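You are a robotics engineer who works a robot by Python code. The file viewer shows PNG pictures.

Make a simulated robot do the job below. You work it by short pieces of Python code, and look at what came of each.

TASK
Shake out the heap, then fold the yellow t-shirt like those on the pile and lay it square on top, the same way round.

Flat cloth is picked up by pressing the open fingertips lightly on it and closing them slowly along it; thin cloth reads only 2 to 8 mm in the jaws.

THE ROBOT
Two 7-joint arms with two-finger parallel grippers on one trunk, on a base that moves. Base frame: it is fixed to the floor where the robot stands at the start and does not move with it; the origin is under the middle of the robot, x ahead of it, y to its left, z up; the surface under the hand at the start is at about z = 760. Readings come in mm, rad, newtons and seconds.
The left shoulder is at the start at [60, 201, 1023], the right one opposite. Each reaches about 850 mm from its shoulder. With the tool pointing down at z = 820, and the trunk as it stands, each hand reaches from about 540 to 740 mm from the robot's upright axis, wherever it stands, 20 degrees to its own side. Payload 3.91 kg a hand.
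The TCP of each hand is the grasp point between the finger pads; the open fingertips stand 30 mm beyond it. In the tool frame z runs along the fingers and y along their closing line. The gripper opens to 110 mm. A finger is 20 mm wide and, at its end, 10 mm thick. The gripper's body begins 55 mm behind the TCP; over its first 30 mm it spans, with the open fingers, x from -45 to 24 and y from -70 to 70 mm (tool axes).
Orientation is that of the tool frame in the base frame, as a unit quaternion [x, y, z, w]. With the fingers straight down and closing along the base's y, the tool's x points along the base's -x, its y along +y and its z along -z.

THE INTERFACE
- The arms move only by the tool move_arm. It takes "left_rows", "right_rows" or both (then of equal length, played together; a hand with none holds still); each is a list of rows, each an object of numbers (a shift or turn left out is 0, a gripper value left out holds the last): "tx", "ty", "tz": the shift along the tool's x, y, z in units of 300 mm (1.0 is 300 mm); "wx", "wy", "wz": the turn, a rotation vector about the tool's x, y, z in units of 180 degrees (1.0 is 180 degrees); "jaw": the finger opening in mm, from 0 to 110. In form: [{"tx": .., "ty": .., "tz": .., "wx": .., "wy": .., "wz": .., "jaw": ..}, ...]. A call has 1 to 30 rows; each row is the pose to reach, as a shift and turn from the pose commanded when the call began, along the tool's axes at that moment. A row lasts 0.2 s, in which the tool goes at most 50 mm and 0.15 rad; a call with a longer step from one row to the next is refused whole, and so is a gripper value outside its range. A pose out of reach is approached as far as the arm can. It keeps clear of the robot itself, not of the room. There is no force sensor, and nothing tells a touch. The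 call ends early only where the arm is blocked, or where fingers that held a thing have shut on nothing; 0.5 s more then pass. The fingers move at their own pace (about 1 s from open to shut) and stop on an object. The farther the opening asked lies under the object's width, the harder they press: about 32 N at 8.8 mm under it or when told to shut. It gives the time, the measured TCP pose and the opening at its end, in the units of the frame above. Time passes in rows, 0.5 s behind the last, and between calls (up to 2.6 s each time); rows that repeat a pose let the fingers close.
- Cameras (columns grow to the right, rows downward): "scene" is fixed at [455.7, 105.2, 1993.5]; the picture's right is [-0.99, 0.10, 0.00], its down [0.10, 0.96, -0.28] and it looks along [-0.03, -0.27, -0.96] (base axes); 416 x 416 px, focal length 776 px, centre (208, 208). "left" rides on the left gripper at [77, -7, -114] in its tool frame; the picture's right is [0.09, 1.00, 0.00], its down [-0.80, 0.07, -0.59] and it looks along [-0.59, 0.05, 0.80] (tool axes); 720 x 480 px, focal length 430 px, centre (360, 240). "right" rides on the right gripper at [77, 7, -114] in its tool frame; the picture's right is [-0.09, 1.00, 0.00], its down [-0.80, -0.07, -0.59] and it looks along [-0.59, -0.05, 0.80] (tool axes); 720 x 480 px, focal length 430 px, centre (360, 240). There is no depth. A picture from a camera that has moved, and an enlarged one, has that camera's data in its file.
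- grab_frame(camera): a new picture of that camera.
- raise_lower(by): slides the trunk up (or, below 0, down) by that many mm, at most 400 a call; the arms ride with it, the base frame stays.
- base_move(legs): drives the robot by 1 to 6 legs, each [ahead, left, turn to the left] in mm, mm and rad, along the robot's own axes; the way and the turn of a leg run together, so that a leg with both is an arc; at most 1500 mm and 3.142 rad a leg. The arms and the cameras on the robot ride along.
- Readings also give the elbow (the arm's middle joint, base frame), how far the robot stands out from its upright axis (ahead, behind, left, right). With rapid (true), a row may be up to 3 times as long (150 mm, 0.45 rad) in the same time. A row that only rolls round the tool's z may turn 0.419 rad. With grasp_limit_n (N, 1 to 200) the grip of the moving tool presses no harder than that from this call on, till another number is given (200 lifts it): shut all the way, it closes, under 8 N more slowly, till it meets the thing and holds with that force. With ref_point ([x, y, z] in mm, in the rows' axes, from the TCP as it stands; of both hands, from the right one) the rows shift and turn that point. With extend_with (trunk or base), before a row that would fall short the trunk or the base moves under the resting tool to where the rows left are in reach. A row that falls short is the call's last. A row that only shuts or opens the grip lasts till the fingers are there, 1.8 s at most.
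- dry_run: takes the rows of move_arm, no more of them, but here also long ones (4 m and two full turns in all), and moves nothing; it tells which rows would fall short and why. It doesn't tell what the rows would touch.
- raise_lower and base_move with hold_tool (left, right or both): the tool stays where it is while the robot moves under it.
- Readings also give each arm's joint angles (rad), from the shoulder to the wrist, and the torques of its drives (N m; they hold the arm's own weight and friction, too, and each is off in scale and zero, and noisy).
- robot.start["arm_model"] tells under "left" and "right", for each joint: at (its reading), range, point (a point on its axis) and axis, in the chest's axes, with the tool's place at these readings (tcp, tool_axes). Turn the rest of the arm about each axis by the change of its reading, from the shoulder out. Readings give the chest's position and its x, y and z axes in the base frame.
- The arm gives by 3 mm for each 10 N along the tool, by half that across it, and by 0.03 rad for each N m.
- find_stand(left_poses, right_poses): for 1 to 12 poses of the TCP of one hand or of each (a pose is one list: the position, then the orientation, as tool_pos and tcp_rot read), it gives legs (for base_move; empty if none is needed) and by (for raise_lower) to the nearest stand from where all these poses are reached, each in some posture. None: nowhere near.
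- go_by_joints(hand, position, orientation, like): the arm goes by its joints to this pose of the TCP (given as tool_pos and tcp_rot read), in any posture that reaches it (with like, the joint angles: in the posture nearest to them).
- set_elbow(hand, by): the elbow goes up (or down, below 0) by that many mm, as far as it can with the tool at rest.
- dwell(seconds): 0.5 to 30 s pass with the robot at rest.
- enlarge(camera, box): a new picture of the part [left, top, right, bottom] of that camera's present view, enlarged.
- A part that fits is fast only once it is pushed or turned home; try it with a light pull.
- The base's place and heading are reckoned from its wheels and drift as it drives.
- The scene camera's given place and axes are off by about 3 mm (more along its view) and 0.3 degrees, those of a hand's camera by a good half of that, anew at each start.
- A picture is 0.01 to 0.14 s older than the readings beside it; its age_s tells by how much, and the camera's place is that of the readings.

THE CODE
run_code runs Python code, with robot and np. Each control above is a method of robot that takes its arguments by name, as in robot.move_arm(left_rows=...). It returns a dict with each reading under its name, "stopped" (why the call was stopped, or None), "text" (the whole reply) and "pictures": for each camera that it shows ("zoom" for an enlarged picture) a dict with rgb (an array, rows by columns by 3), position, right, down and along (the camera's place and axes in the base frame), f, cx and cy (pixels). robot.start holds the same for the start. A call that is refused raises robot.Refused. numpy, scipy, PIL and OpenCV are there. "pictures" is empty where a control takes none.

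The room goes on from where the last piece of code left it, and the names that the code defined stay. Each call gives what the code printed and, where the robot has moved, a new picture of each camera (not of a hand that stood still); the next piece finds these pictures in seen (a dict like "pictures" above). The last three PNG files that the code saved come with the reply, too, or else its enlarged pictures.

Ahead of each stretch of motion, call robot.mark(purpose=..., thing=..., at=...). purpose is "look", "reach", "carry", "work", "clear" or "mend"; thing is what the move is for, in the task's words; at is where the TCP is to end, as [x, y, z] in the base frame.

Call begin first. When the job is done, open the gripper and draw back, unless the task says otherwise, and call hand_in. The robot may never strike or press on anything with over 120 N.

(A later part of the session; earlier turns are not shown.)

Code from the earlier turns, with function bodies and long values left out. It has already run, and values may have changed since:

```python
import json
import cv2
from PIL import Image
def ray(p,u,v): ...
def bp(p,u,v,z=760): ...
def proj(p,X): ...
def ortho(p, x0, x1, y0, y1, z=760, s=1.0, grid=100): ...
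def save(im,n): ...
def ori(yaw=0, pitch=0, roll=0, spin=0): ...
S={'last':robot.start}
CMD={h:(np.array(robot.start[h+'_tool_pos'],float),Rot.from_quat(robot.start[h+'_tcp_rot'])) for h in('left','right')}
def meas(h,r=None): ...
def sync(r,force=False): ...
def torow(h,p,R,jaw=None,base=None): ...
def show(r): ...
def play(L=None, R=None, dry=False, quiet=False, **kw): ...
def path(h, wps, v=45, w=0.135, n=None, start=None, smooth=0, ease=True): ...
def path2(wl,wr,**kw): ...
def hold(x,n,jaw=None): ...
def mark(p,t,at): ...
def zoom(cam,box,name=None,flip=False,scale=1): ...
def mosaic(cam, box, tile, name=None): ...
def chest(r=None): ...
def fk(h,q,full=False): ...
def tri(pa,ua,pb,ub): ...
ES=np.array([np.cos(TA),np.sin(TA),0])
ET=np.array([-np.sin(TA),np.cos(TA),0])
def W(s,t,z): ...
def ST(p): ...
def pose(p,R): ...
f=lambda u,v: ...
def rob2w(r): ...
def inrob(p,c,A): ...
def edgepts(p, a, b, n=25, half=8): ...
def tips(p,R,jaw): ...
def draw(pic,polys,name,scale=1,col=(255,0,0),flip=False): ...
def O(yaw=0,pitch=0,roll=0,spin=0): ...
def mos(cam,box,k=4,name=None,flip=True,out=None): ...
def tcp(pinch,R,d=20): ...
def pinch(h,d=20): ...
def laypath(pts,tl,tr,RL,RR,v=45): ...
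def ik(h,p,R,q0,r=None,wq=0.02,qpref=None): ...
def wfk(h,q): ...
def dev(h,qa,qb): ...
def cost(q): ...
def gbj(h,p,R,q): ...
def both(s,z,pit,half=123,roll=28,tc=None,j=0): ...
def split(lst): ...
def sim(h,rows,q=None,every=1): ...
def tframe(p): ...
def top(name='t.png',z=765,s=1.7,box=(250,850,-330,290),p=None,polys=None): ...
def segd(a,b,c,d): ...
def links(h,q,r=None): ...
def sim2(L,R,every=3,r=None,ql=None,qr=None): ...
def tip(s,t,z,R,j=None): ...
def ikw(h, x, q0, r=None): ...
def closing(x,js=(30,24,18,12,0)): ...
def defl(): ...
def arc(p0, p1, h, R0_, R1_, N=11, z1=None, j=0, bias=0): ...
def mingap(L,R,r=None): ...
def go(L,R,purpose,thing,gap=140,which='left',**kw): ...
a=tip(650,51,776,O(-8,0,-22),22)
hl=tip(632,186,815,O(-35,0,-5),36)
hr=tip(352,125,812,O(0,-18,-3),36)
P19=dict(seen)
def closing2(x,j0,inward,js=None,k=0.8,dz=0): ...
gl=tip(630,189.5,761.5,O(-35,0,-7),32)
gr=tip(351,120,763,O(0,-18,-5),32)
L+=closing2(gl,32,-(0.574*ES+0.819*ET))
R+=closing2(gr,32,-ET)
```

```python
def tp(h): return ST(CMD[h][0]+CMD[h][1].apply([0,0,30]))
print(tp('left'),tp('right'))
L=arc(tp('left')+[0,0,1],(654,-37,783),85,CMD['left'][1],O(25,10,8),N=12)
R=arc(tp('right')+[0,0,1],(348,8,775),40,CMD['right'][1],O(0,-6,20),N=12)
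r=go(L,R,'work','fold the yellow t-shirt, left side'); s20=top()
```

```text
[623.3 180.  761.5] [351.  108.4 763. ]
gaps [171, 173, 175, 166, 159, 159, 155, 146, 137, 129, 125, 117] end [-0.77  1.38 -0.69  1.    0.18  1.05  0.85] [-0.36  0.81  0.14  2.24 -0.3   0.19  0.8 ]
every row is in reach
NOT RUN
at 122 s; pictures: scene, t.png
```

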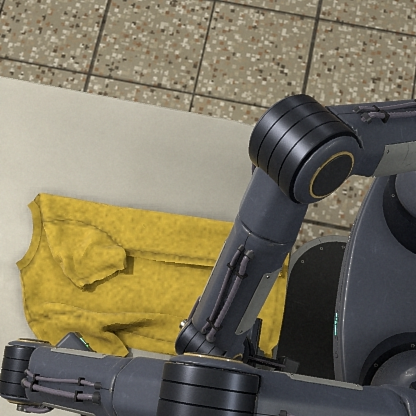

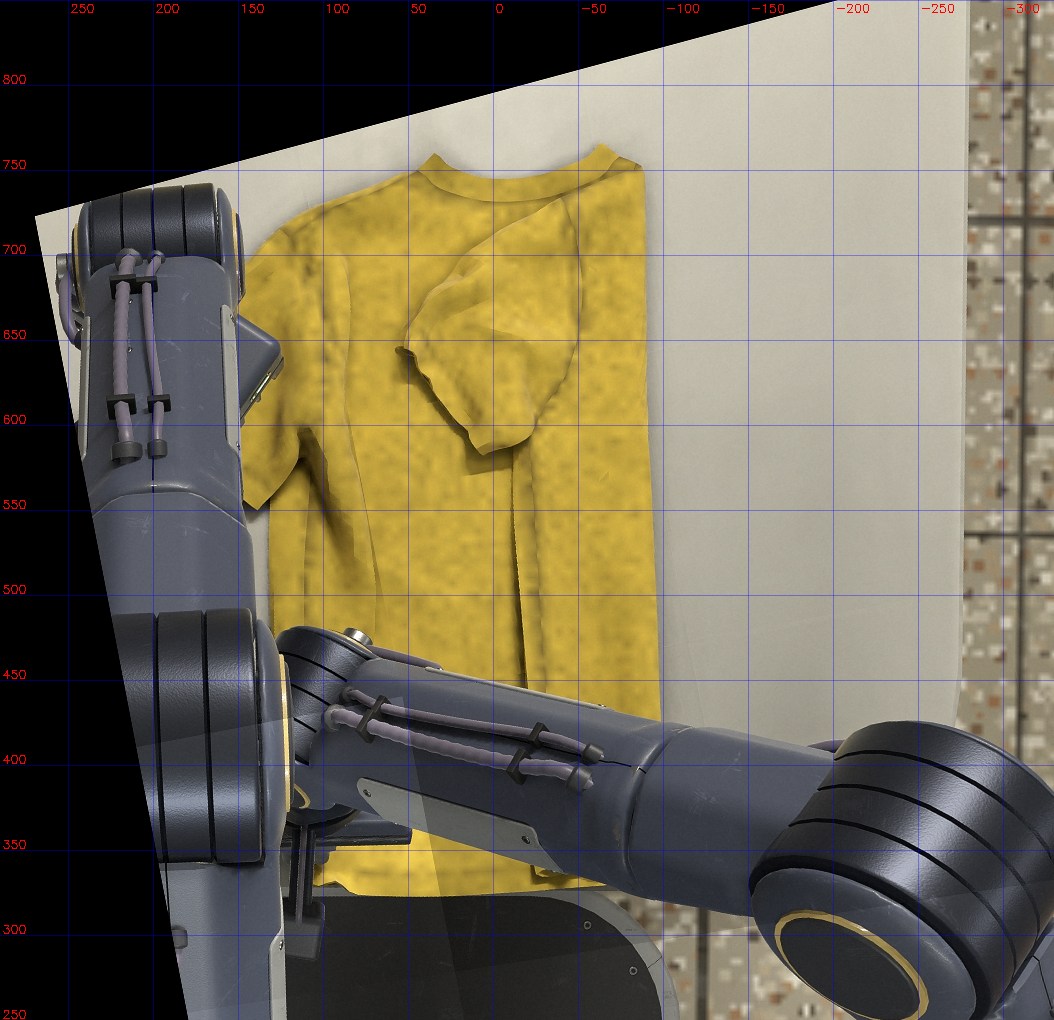

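```python
for lo,ro in(((20,0,-5),(0,0,25)),((20,-5,-8),(0,3,30)),((20,0,0),(0,-4,32))):
    L=arc(tp('left')+[0,0,1],(654,-37,783),85,CMD['left'][1],O(*lo),N=12)
    R=arc(tp('right')+[0,0,1],(348,8,776),40,CMD['right'][1],O(*ro),N=12)
    print(lo,ro); mingap(L,R)
```

```text
(20, 0, -5) (0, 0, 25)
gaps [177, 182, 186, 188, 190, 190, 191, 199, 200, 205, 204, 204] end [-0.6   1.26 -0.52  1.08  0.29  0.96  0.56] [-0.37  0.8   0.09  2.34 -0.35 -0.03  0.79]
(20, -5, -8) (0, 3, 30)
gaps [176, 184, 191, 195, 199, 207, 210, 220, 223, 231, 236, 242] end [-0.53  1.25 -0.47  1.03  0.33  1.02  0.51] [-0.3   0.82  0.1   2.39 -0.41 -0.19  0.75]
(20, 0, 0) (0, -4, 32)
gaps [176, 179, 186, 185, 187, 188, 187, 196, 196, 205, 213, 216] end [-0.63  1.31 -0.56  0.99  0.25  1.06  0.62] [-0.06  0.85  0.29  2.33 -0.33 -0.01  0.62]
at 122 s; pictures: none, as the robot has not moved
```

```python
L=arc(tp('left')+[0,0,1],(654,-37,783),85,CMD['left'][1],O(20,-2,-5),N=12)
R=arc(tp('right')+[0,0,1],(348,8,776),40,CMD['right'][1],O(0,-6,20),N=12)
r=go(L,R,'work','fold the yellow t-shirt, left side',gap=150); s20=top()
```

```text
gaps [176, 178, 181, 180, 178, 177, 180, 183, 189, 184, 187, 188] end [-0.58  1.27 -0.51  1.04  0.3   1.01  0.55] [-0.36  0.81  0.13  2.24 -0.28  0.19  0.78]
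every row is in reach
t 125.5 stopped None
  left [616.3, -220.9, 813.8] [-0.028, 0.998, -0.045, -0.016] open 3.8 q [-0.583, 1.255, -0.513, 1.056, 0.3, 0.998, 0.546] elb [394.0, -61.9, 1183.0]
  right [336.2, -102.7, 803.7] [0.151, 0.972, 0.18, -0.028] open 2.5 q [-0.368, 0.812, 0.136, 2.236, -0.271, 0.194, 0.775] elb [280.0, -310.0, 1272.0]
  base [56.4, -37.4, -0.283] chest [60.8, -39.3, 1022.9]
left off [-0.3 -0.3  0.9] tipz 783.9
right off [ 0.6  0.5 -0.3] tipz 775.7
at 126 s; pictures: scene, right, left, t.png
```

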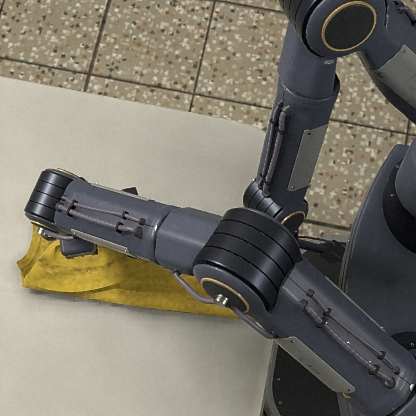

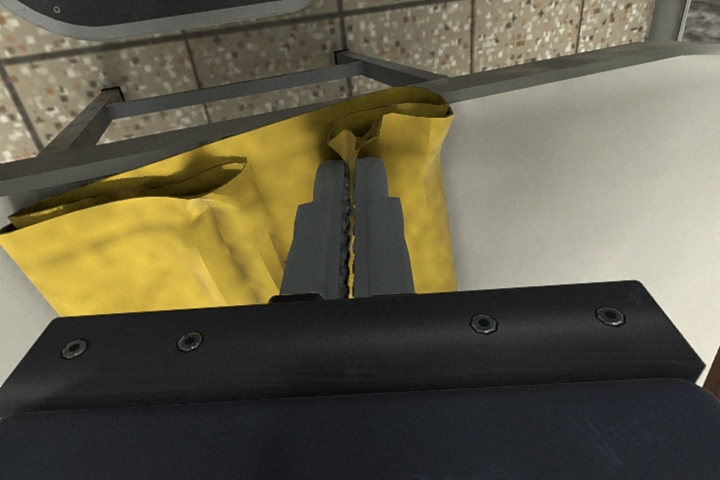

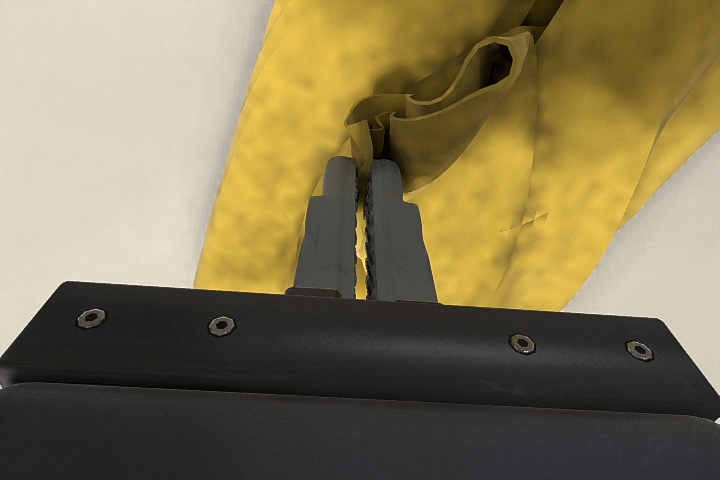

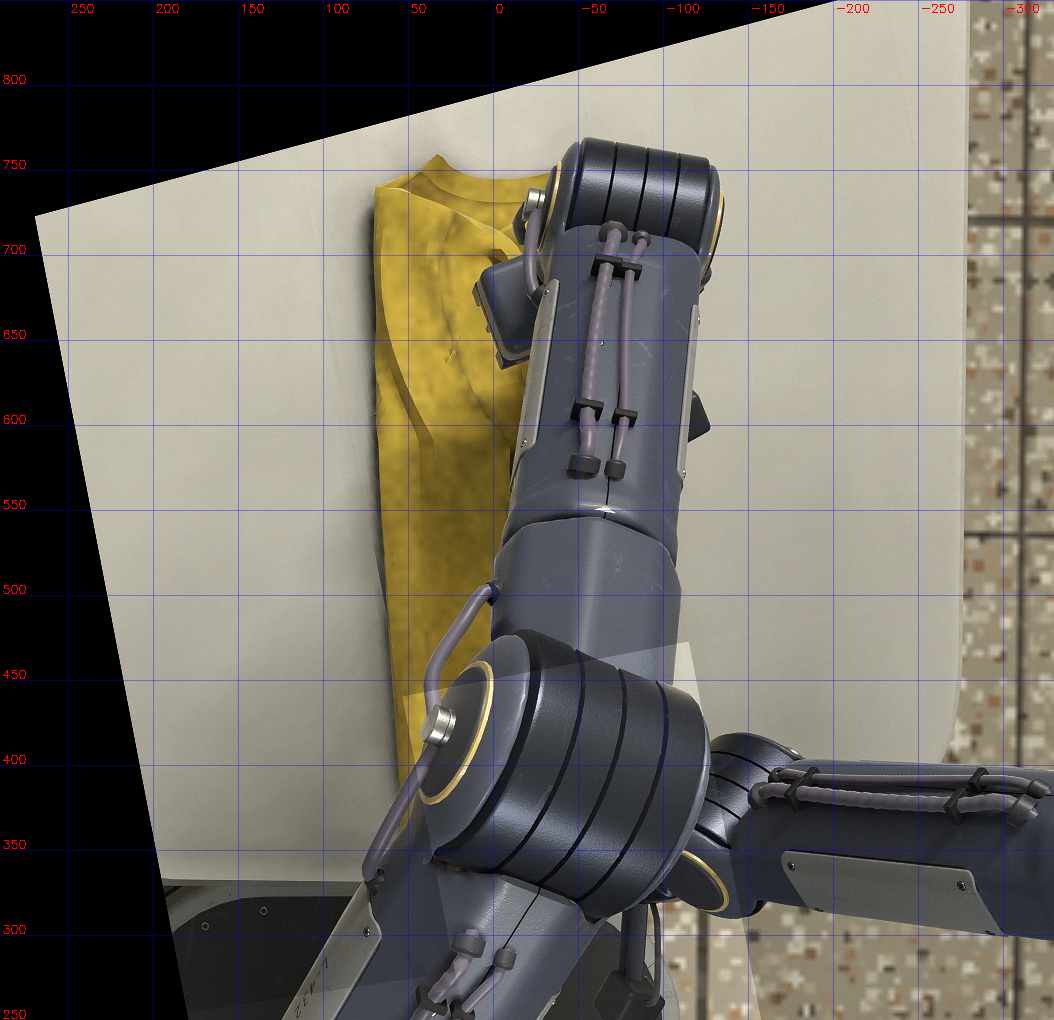

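```python
L=path('left',[(CMD['left'][0]+W(-22,-3,0),None,0)],n=4); R=path('right',[(CMD['right'][0]+W(-23,0,0),None,0)],n=4)
r=go(L,R,'work','fold the yellow t-shirt'); s21=top()
```

```text
gaps [188, 188, 186, 188] end [-0.62  1.22 -0.51  1.16  0.3   0.94  0.55] [-0.43  0.8   0.11  2.3  -0.26  0.13  0.81]
every row is in reach
t 126.8 stopped None
  left [595.1, -217.2, 814.1] [-0.028, 0.998, -0.046, -0.016] open 3.8 q [-0.621, 1.211, -0.51, 1.169, 0.3, 0.937, 0.548] elb [382.0, -61.0, 1198.0]
  right [313.9, -96.2, 803.6] [0.151, 0.971, 0.181, -0.027] open 2.5 q [-0.428, 0.805, 0.115, 2.302, -0.255, 0.126, 0.805] elb [276.0, -297.0, 1278.0]
  base [56.4, -37.4, -0.283] chest [60.7, -39.3, 1022.9]
left off [0.3 0.2 1.2] tipz 784.2
right off [ 0.4  0.4 -0.4] tipz 775.6
at 127 s; pictures: scene, right, left, t.png
```

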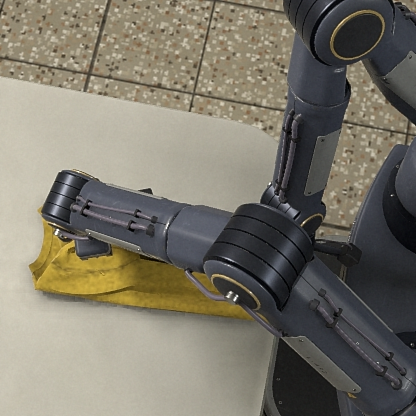

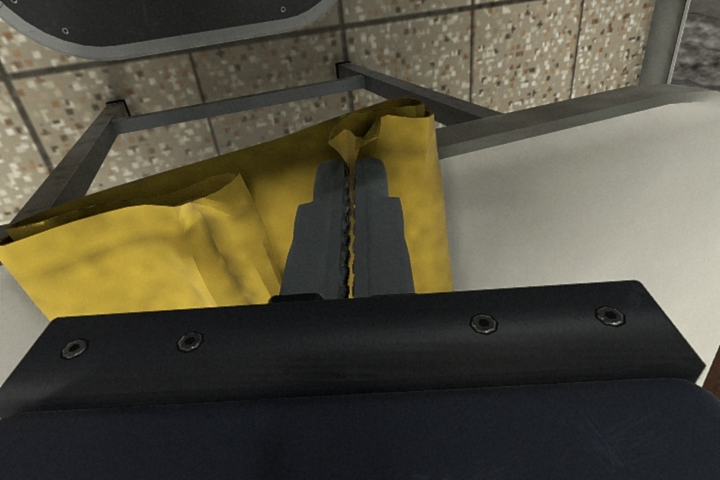

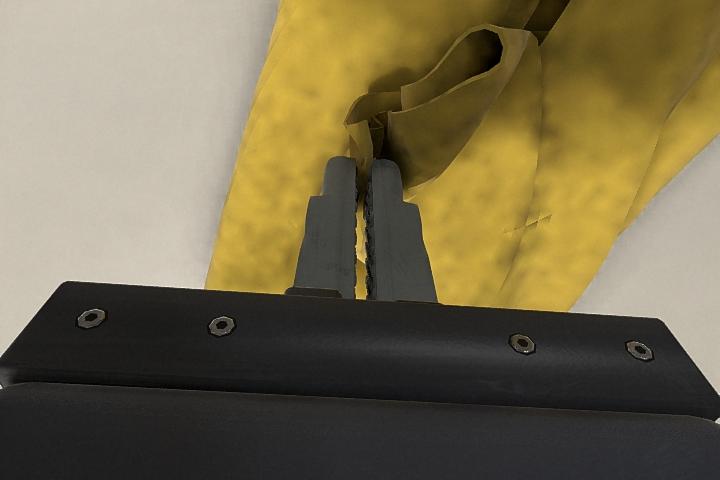

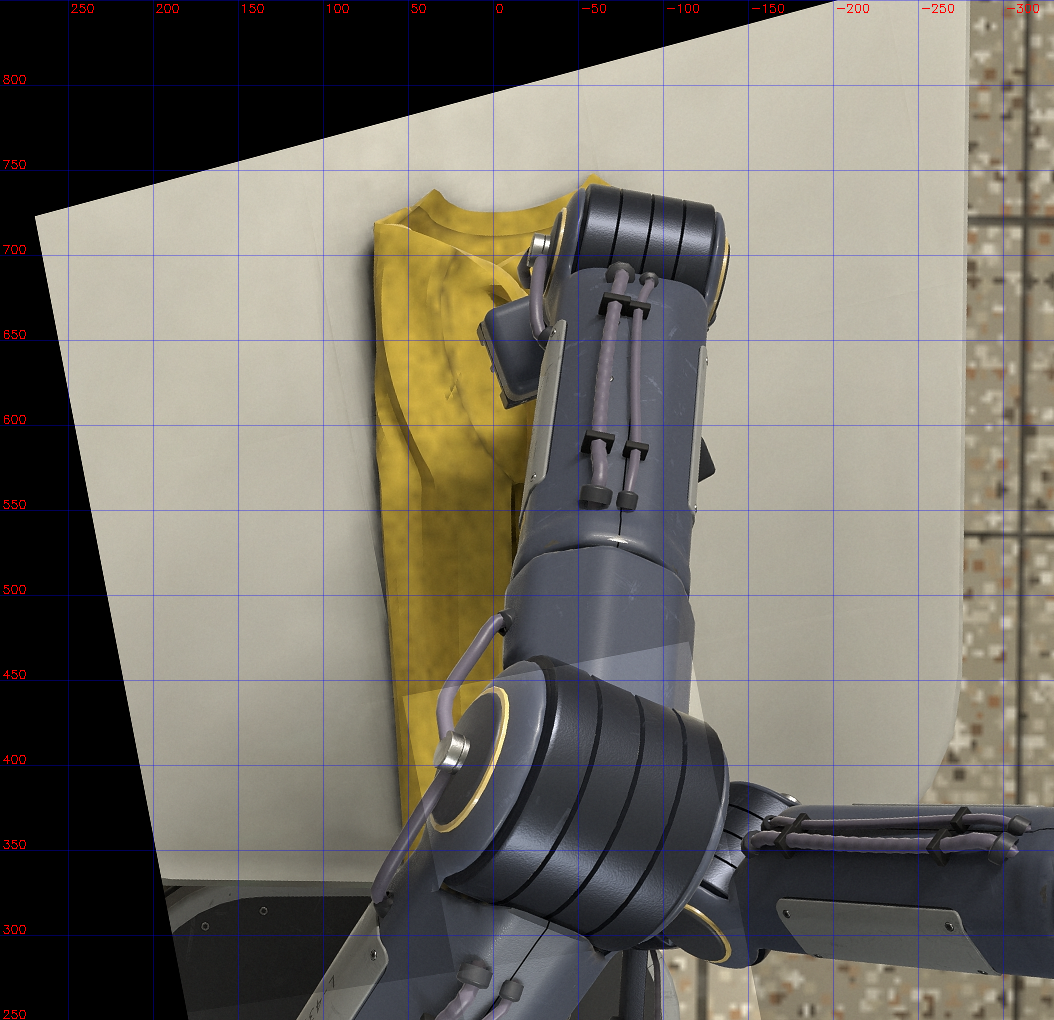

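```python
pL=tp('left'); pR=tp('right'); print(pL,pR)
RLo=CMD['left'][1]; RRo=CMD['right'][1]
a=tip(pL[0]+1,pL[1]-9,pL[2]+1,RLo,24); b=tip(pR[0],pR[1]-9,pR[2]+1,RRo,24)
hl=tip(700,75,850,O(2,-4,-12,-90),36); hr=tip(690,-110,860,O(2,-4,12,90),36)
L=[a]+path('left',[tip(pL[0]-4,pL[1]-34,pL[2]+6,RLo,30),tip(pL[0],pL[1]-36,835,RLo,36),tip(680,50,860,O(-40,0,-5),36),hl],start=a[:2],smooth=14,n=17)
R=[b]+path('right',[tip(pR[0],pR[1]-30,pR[2]+6,RRo,30),tip(pR[0]+10,pR[1]-60,835,O(5,-8,18),36),tip(480,-170,870,O(45,0,10),36),hr],start=b[:2],smooth=20,n=17)
r=go(L,R,'reach','the yellow t-shirt, shoulder corners',gap=150)
if r: s22=top()
import os; print(sorted(os.listdir('.'))[:60])
```

```text
[632. -40. 783.] [325.   8. 776.]
gaps [191, 194, 194, 190, 184, 194, 212, 234, 263, 284, 286, 273, 259, 242, 240, 230, 227, 225] end [-0.18  1.12 -0.13  0.84 -0.01  1.26 -1.4 ] [ 0.06  1.11  0.49  0.9  -0.58  1.34 -1.21]
every row is in reach
t 131.1 stopped None
  left [696.1, -124.3, 879.7] [0.787, 0.608, -0.103, 0.035] open 35.8 q [-0.176, 1.107, -0.11, 0.853, -0.037, 1.26, -1.395] elb [459.0, 56.0, 1184.0]
  right [629.8, -309.8, 888.9] [-0.604, 0.79, 0.09, 0.06] open 36.5 q [0.077, 1.112, 0.527, 0.913, -0.614, 1.342, -1.187] elb [329.0, -404.0, 1156.0]
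  base [56.4, -37.4, -0.283] chest [61.6, -39.4, 1023.2]
left off [ 0.7 -0.3  0.4] tipz 850.4
right off [ 0.   0.4 -0.4] tipz 859.6
['.link', '.mark', '.new', '.shown', 'a.png', 'b.png', 'c.png', 'd.png', 'f1.png', 'f2.png', 'f3.png', 'ms.png', 'now.json', 'o.png', 'o2.png', 'o_left.png', 'o_right.png', 'o_scene.png', 'pics', 'printed.txt', 't.png', 'z.png', 'z2.png', 'zb.png', 'zc1.png', 'zl.png', 'zr.png', 'zr2.png']
at 131 s; pictures: scene, right, left, t.png
```

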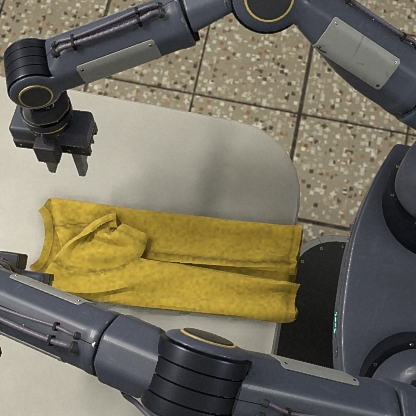

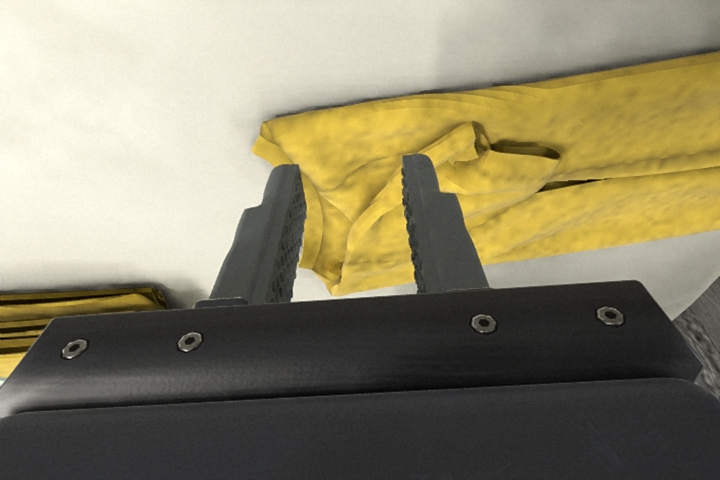

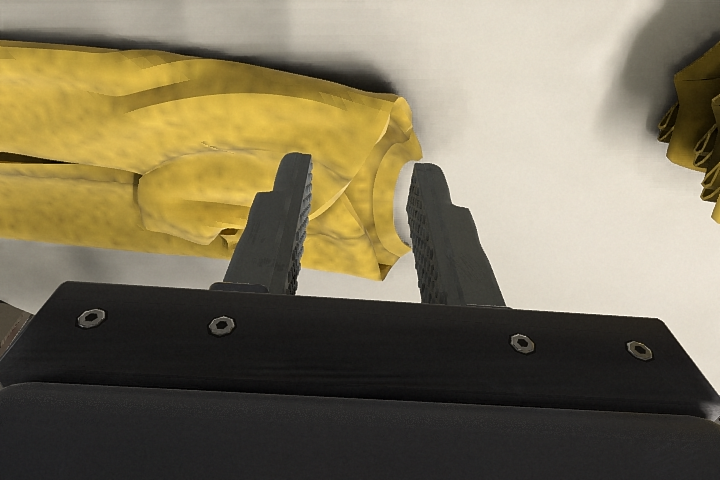

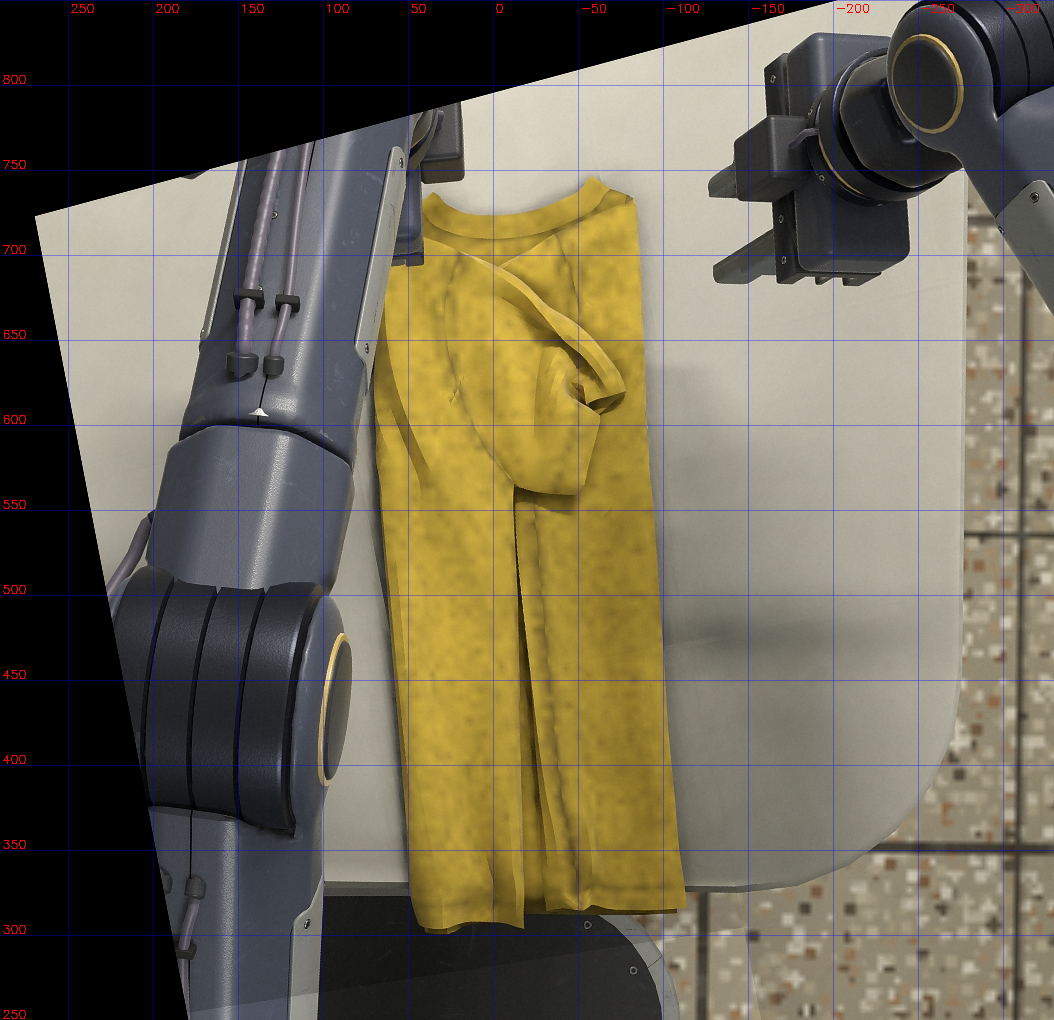

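```python
P22=dict(seen)
fs=sorted(os.listdir('pics')); print(len(fs)); hand=[x for x in fs if 'left' in x or 'right' in x]; print(hand)
im=Image.open('pics/'+hand[5]); print(im.info)
```

```text
878
['000_left.json', '000_left.png', '000_right.json', '000_right.png', '001_left.json', '001_left.png', '001_right.json', '001_right.png', '004_left.json', '004_left.png', '004_right.json', '004_right.png', '014_left.json', '014_left.png', '014_right.json', '014_right.png', '019_left.json', '019_left.png', '019_right.json', '019_right.png', '023_left.json', '023_left.png', '023_right.json', '023_right.png', '029_left.json', '029_left.png', '029_right.json', '029_right.png', '033_left.json', '033_left.png', '033_right.json', '033_right.png', '035_left.json', '035_left.png', '035_right.json', '035_right.png', '037_left.json', '037_left.png', '037_right.json', '037_right.png', '052_left.json', '052_left.png', '052_right.json', '052_right.png', '059_left.json', '059_left.png', '059_right.json', '059_right.png', '061_left.json', '061_left.png', '061_right.json', '061_right.png', '063_left.json', '063_left.png', '063_right.json', '063_right.png', '073_left.json', '073_left.png', '073_right.json', '073_right.png', '077_left.json', '077_left.png', '077_right.json', '077_right.png', '088_left.json', '088_left.png', '088_right.json', '088_right.png', '090_left.json', '090_left.png', '090_right.json', '090_right.png', '093_left.json', '093_left.png', '093_right.json', '093_right.png', '102_left.json', '102_left.png', '102_right.json', '102_right.png', '113_left.json', '113_left.png', '113_right.json', '113_right.png', '116_left.json', '116_left.png', '116_right.json', '116_right.png', '124_left.json', '124_left.png', '124_right.json', '124_right.png', '126_left.json', '126_left.png', '126_right.json',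 '126_right.png', '128_left.json', '128_left.png', '128_right.json', '128_right.png', '131_left.json', '131_left.png', '131_right.json', '131_right.png', '166_left.json', '166_left.png', '166_right.json', '166_right.png', '185_left.json', '185_left.png', '185_right.json', '185_right.png', '218_left.json', '218_left.png', '218_right.json', '218_right.png', '220_left.json', '220_left.png', '220_right.json', '220_right.png', '223_left.json', '223_left.png', '223_right.json', '223_right.png', '225_left.json', '225_left.png', '225_right.json', '225_right.png', '260_left.json', '260_left.png', '260_right.json', '260_right.png', '295_left.json', '295_left.png', '295_right.json', '295_right.png', '306_left.json', '306_left.png', '306_right.json', '306_right.png', '324_left.json', '324_left.png', '324_right.json', '324_right.png', '327_left.json', '327_left.png', '327_right.json', '327_right.png', '346_left.json', '346_left.png', '346_right.json', '346_right.png', '364_left.json', '364_left.png', '364_right.json', '364_right.png', '383_left.json', '383_left.png', '383_right.json', '383_right.png', '402_left.json', '402_left.png', '402_right.json', '402_right.png', '421_left.json', '421_left.png', '421_right.json', '421_right.png']
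{}
at 131 s; pictures: none, as the robot has not moved
```

```python
def loadp(n):
    d=json.load(open('pics/'+n+'.json')); 
    p={k:(np.array(v) if isinstance(v,list) else v) for k,v in d.items()}
    p['rgb']=np.array(Image.open('pics/'+n+'.png').convert('RGB')); return p
p=loadp('185_left'); print({k:v for k,v in p.items() if k!='rgb'})
for n in sorted({x[:-4] for x in hand if x.endswith('.png')}):
    p=loadp(n); uv=proj(p,np.array([W(-500,0,0),W(-500,-300,0),W(-500,300,0),W(-500,0,900),W(-400,-700,0),W(-400,700,0)]))
    fr=(np.array([W(-500,0,0),W(-500,-300,0),W(-500,300,0),W(-500,0,900),W(-400,-700,0),W(-400,700,0)])-p['position'])@p['along']>0
    ok=fr&(uv[:,0]>0)&(uv[:,0]<720)&(uv[:,1]>0)&(uv[:,1]<290)
    if ok.any(): print(n,ok.astype(int))
```

```text
{'position': array([718.8, 114.9, 981.5]), 'right': array([ 0.9892,  0.143 , -0.0321]), 'down': array([ 0.1055, -0.5427,  0.8333]), 'along': array([ 0.1018, -0.8277, -0.5519]), 'f': 430.0, 'cx': 360.0, 'cy': 240.0, 'age_s': 0.132}
128_right [0 0 0 0 0 1]
131_left [0 0 0 0 1 0]
131_right [0 0 0 0 0 1]
166_left [0 0 0 0 1 0]
166_right [0 0 0 0 0 1]
421_right [0 0 0 0 0 1]
at 131 s; pictures: none, as the robot has not moved
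```

```python
ims=[]
for n in('131_left','131_right','063_left','090_left','166_left','421_right'):
    try: p=loadp(n)
    except Exception as e: print(n,e); continue
    im=ortho(tframe(p),-2500,1000,-2500,2000,z=0,s=0.11,grid=500)
    s=.11
    cv2.rectangle(im,(int((2000-300)*s),int((1000-60)*s)),(int((2000+330)*s),int((1000+560)*s)),(0,255,0),1)
    ims.append(im)
save(np.vstack([np.hstack(ims[i:i+2]) for i in range(0,len(ims),2)]),'a.png')
save(np.hstack([loadp('131_left')['rgb'][::-1,::-1],loadp('131_right')['rgb'][::-1,::-1]]),'b.png')
save(np.hstack([loadp('090_left')['rgb'][::-1,::-1],loadp('063_left')['rgb'][::-1,::-1]]),'c.png')
```

```text
at 131 s; pictures: a.png, b.png, c.png
```

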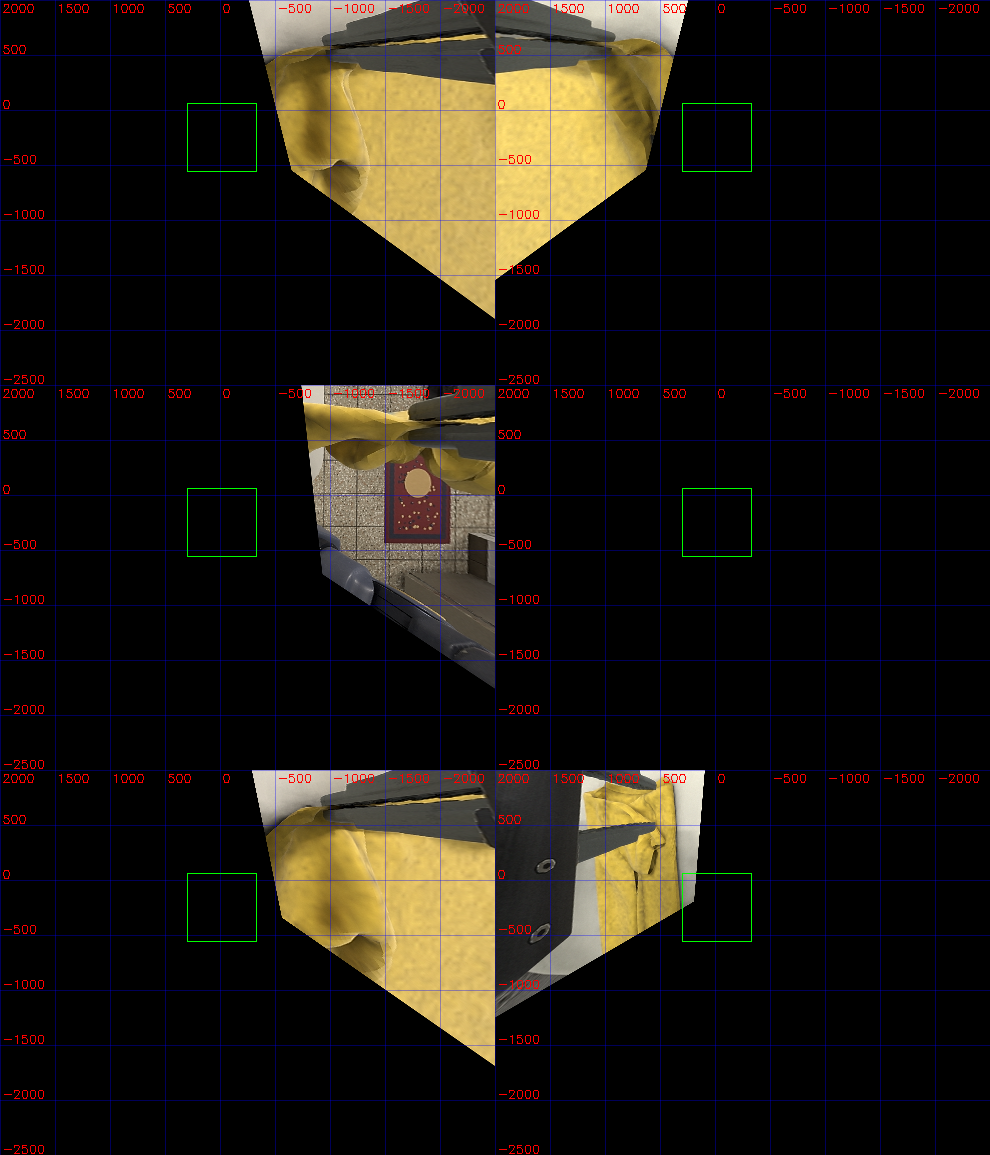

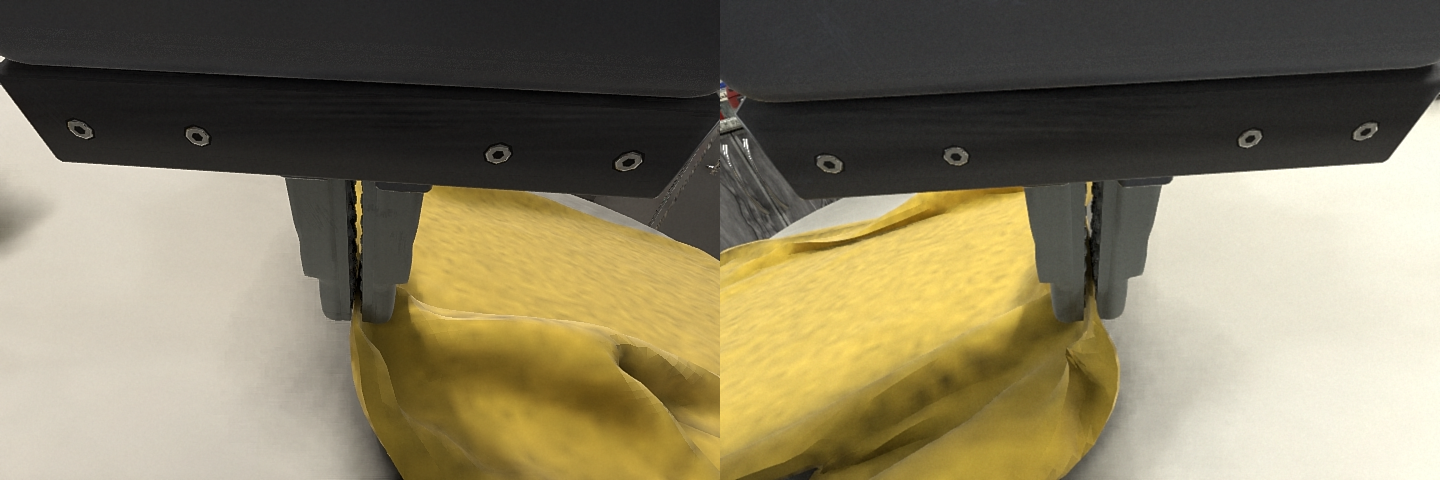

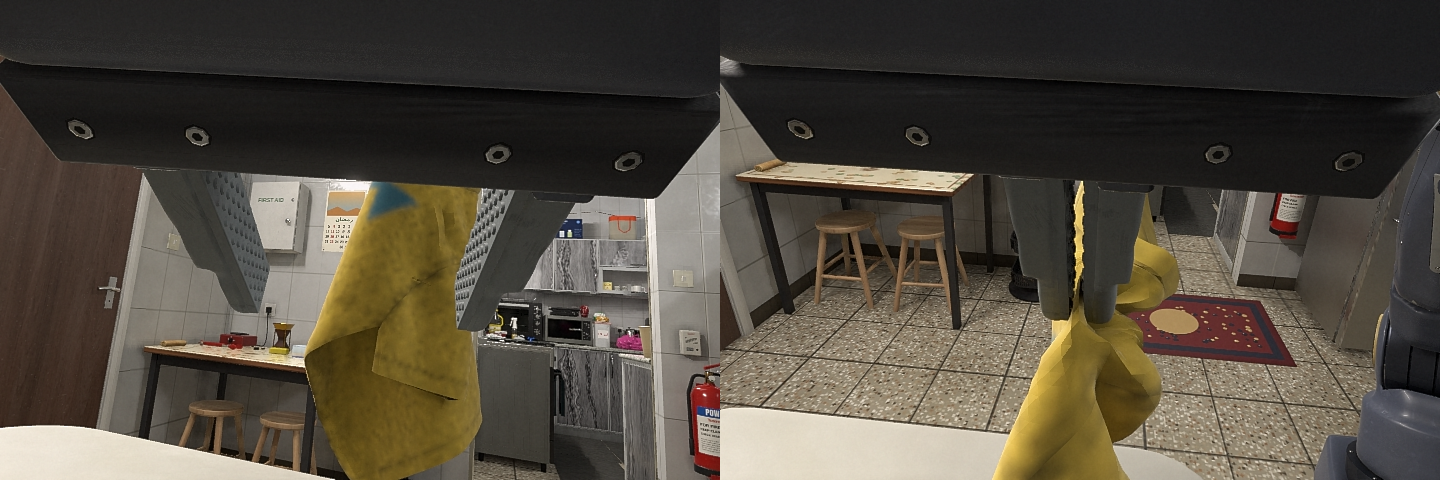

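```python
pa=loadp('128_left'); pb=loadp('128_right')
ims=[]
for p in(pa,pb):
    im=p['rgb'].copy()
    for s_,col in((-300,(0,255,0)),(-550,(255,0,0)),(-750,(0,128,255))):
        for z in(0,900):
            P=np.array([W(s_,t,z) for t in range(-2500,1200,50)]); fr=(P-p['position'])@p['along']>100
            for u,v in proj(p,P[fr]): 
                if abs(u)<2000 and abs(v)<2000: cv2.circle(im,(int(u),int(v)),1,col,-1)
    ims.append(im[::-1,::-1])
save(cv2.resize(np.ascontiguousarray(ims[0]),None,fx=1.6,fy=1.6),'a.png'); save(cv2.resize(np.ascontiguousarray(ims[1]),None,fx=1.6,fy=1.6),'b.png')
```

```text
at 131 s; pictures: a.png, b.png
```

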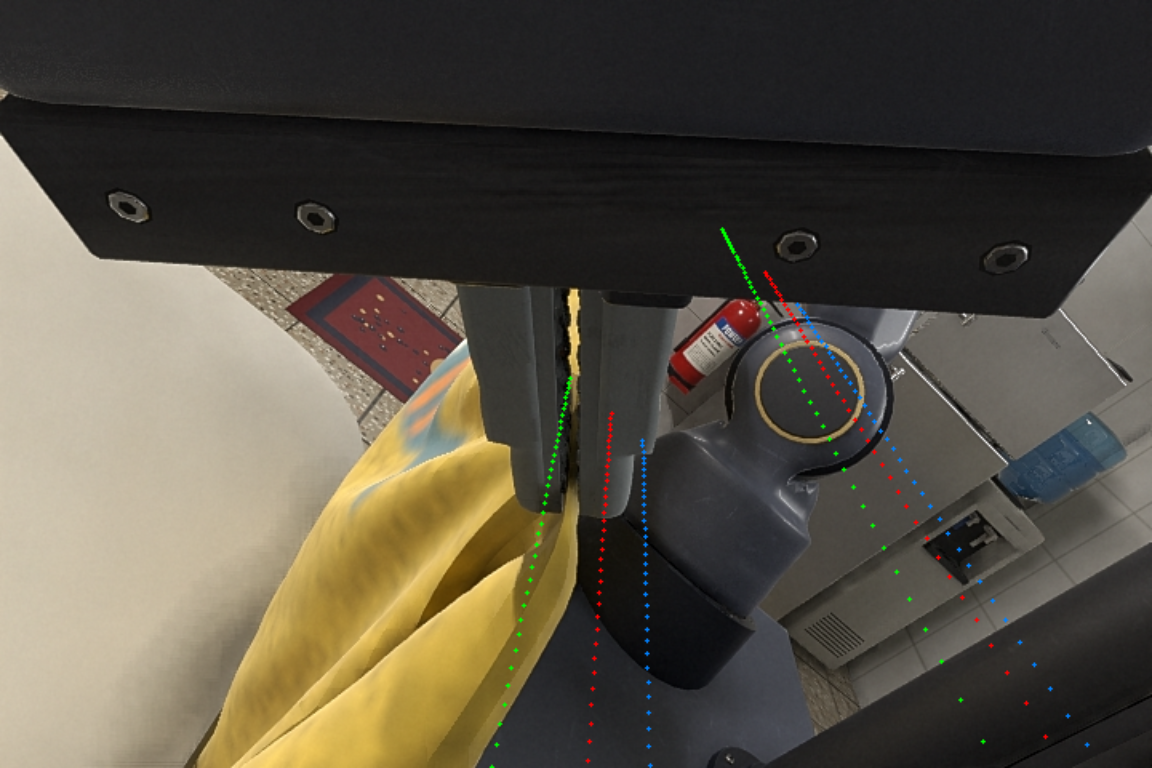

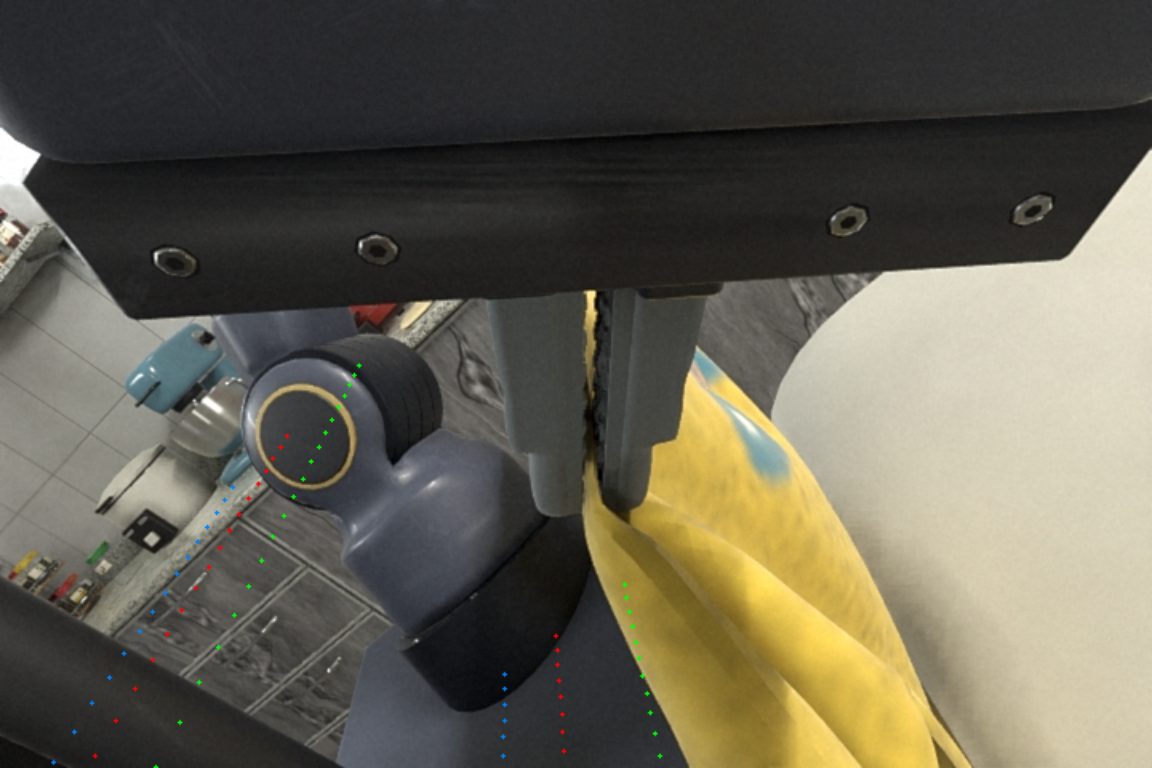

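```python
un=lambda x,y:(720-x/1.6,480-y/1.6)
for xy in((112,633),(190,560),(268,487),(420,345),(462,303)): print('counter',xy,[ST(bp(pb,*un(*xy),z)).tolist() for z in(840,870,900)])
for xy in((848,690),(870,705),(795,625),(835,668),(790,612)): print('floor',xy,ST(bp(pa,*un(*xy),0)))
p=loadp('063_right'); 
for uv in((223,100),(455,85),(636,72)): print('left cabinet foot',ST(bp(p,*uv,0)),ST(bp(p,*uv,100)))
for uv in((205,283),(480,268),(620,258)): print('left counter edge',[ST(bp(p,*uv,z)).tolist() for z in (840,870,900)])
```

```text
counter (112, 633) [[-1394.3, 1204.9, 840.0], [-1194.6, 1039.9, 870.0], [-995.0, 874.9, 900.0]]
counter (190, 560) [[-1037.1, 1191.5, 840.0], [-877.5, 1028.0, 870.0], [-717.9, 864.6, 900.0]]
counter (268, 487) [[-715.6, 1179.5, 840.0], [-592.1, 1017.4, 870.0], [-468.6, 855.2, 900.0]]
counter (420, 345) [[-173.1, 1157.1, 840.0], [-110.4, 997.5, 870.0], [-47.8, 837.9, 900.0]]
counter (462, 303) [[-42.3, 1174.6, 840.0], [5.7, 1013.1, 870.0], [53.7, 851.5, 900.0]]
floor (848, 690) [-1937.4 -1878.9     0. ]
floor (870, 705) [-2091.9 -1900.2     0. ]
floor (795, 625) [-1652.3 -2032.7     0. ]
floor (835, 668) [-1886.3 -1959.4     0. ]
floor (790, 612) [-1640.8 -2100.3     0. ]
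left cabinet foot [1171.8 1155.6    0. ] [1123.6 1049.6  100. ]
left cabinet foot [ 173.9 1179.     0. ] [ 200.7 1071.3  100. ]
left cabinet foot [-580.9 1189.2    0. ] [-497.3 1080.7  100. ]
left counter edge [[1147.7, 1127.0, 840.0], [1109.9, 1042.5, 870.0], [1072.2, 958.0, 900.0]]
left counter edge [[201.7, 1145.0, 840.0], [221.9, 1059.4, 870.0], [242.0, 973.8, 900.0]]
left counter edge [[-254.5, 1130.2, 840.0], [-206.4, 1045.5, 870.0], [-158.4, 960.8, 900.0]]
at 131 s; pictures: none, as the robot has not moved
```

```python
l22=mos('left',[300,60,480,290],4,'a.png')
r22=mos('right',[220,80,400,300],4,'b.png')
s22z=mos('scene',[20,180,110,290],6,'c.png')
```

```text
at 131 s; pictures: a.png, b.png, c.png
```

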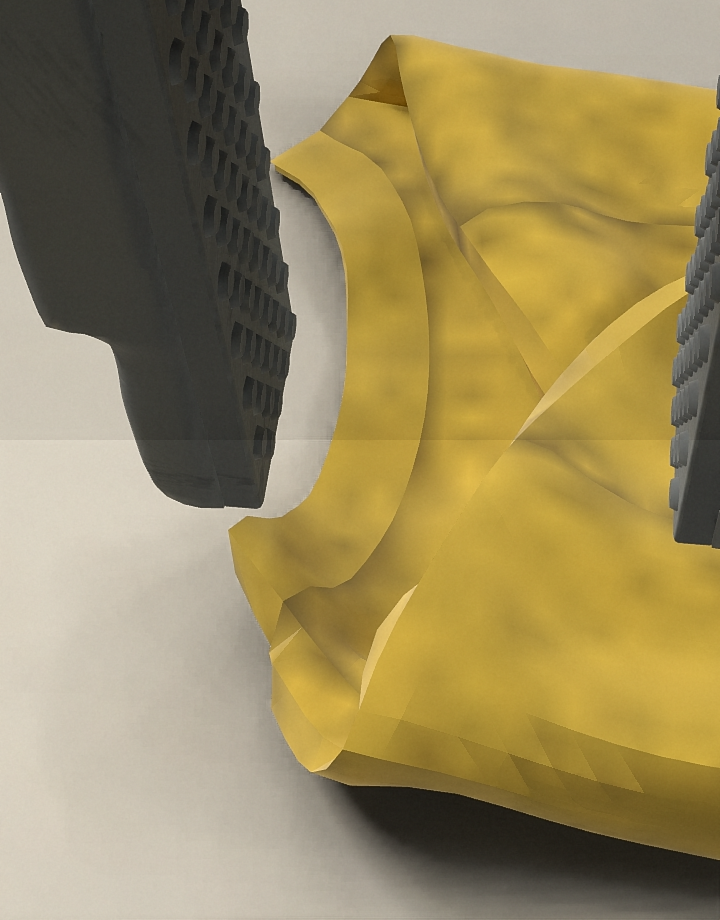

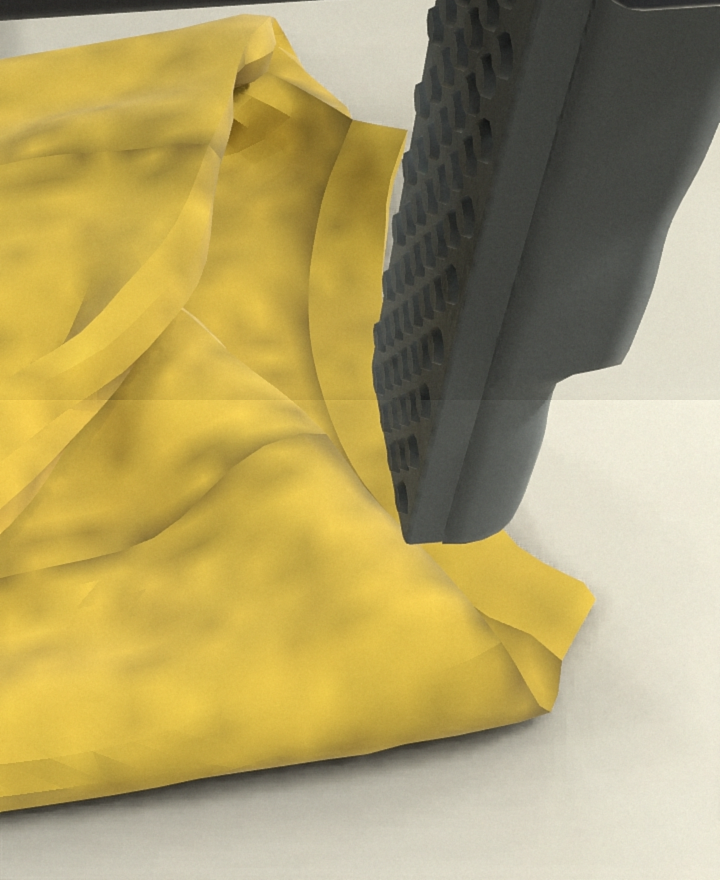

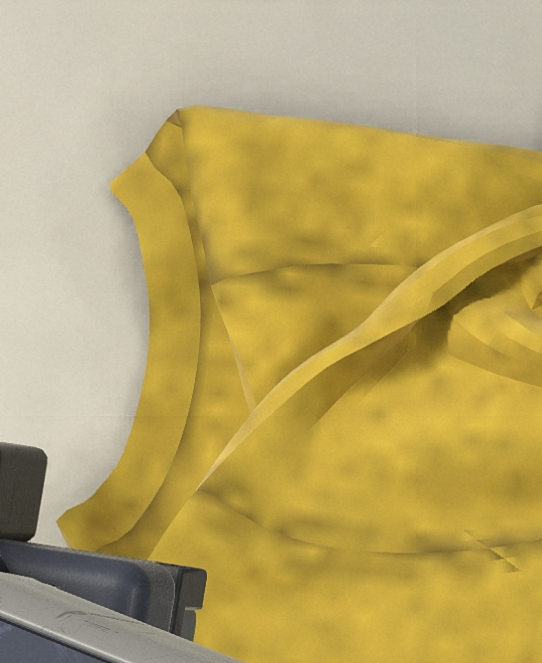

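```python
for k,a,b,c_ in[('neckR',(273,163),(594,600),(109,187)),('cornerR',(393,36),(549,712),(181,108)),('bandR',(322,131),(561,660),(146,152)),('neckL',(229,530),(406,130),(57,522)),('bandL',(284,602),(352,120),None),('cornerL',(316,771),(272,16),None),('tipB',(460,228),(326,434),(213,285)),('tipA',(513,442),(215,146),(197,488))]:
    o=[tri(l22,a,r22,b)]+([tri(l22,a,s22z,c_),tri(r22,b,s22z,c_)] if c_ else [])
    print(k,*[(ST(x[0]).tolist(),float(x[1])) for x in o])
```

```text
neckR ([748.7, -59.8, 763.9], 2.3) ([746.6, -57.4, 765.5], 1.1) ([748.7, -58.3, 761.6], 3.2)
cornerR ([733.0, -86.5, 777.4], 6.5) ([728.3, -78.7, 782.4], 1.1) ([734.6, -82.0, 769.2], 6.5)
bandR ([741.3, -70.0, 764.6], 2.2) ([739.5, -69.1, 764.8], 1.4) ([741.0, -69.5, 763.2], 3.5)
neckL ([735.1, 36.4, 780.9], 2.4) ([732.8, 38.2, 782.8], 1.5) ([734.7, 37.8, 779.5], 3.5)
bandL ([725.8, 44.6, 778.0], 2.7)
cornerL ([714.9, 72.4, 784.8], 0.2)
tipB ([711.3, -33.7, 778.3], 2.3) ([709.3, -33.4, 778.1], 1.8) ([710.7, -33.2, 776.9], 3.9)
tipA ([698.4, 23.4, 792.6], 3.3) ([696.1, 24.1, 792.9], 1.2) ([698.1, 24.2, 791.2], 4.1)
at 131 s; pictures: none, as the robot has not moved
```

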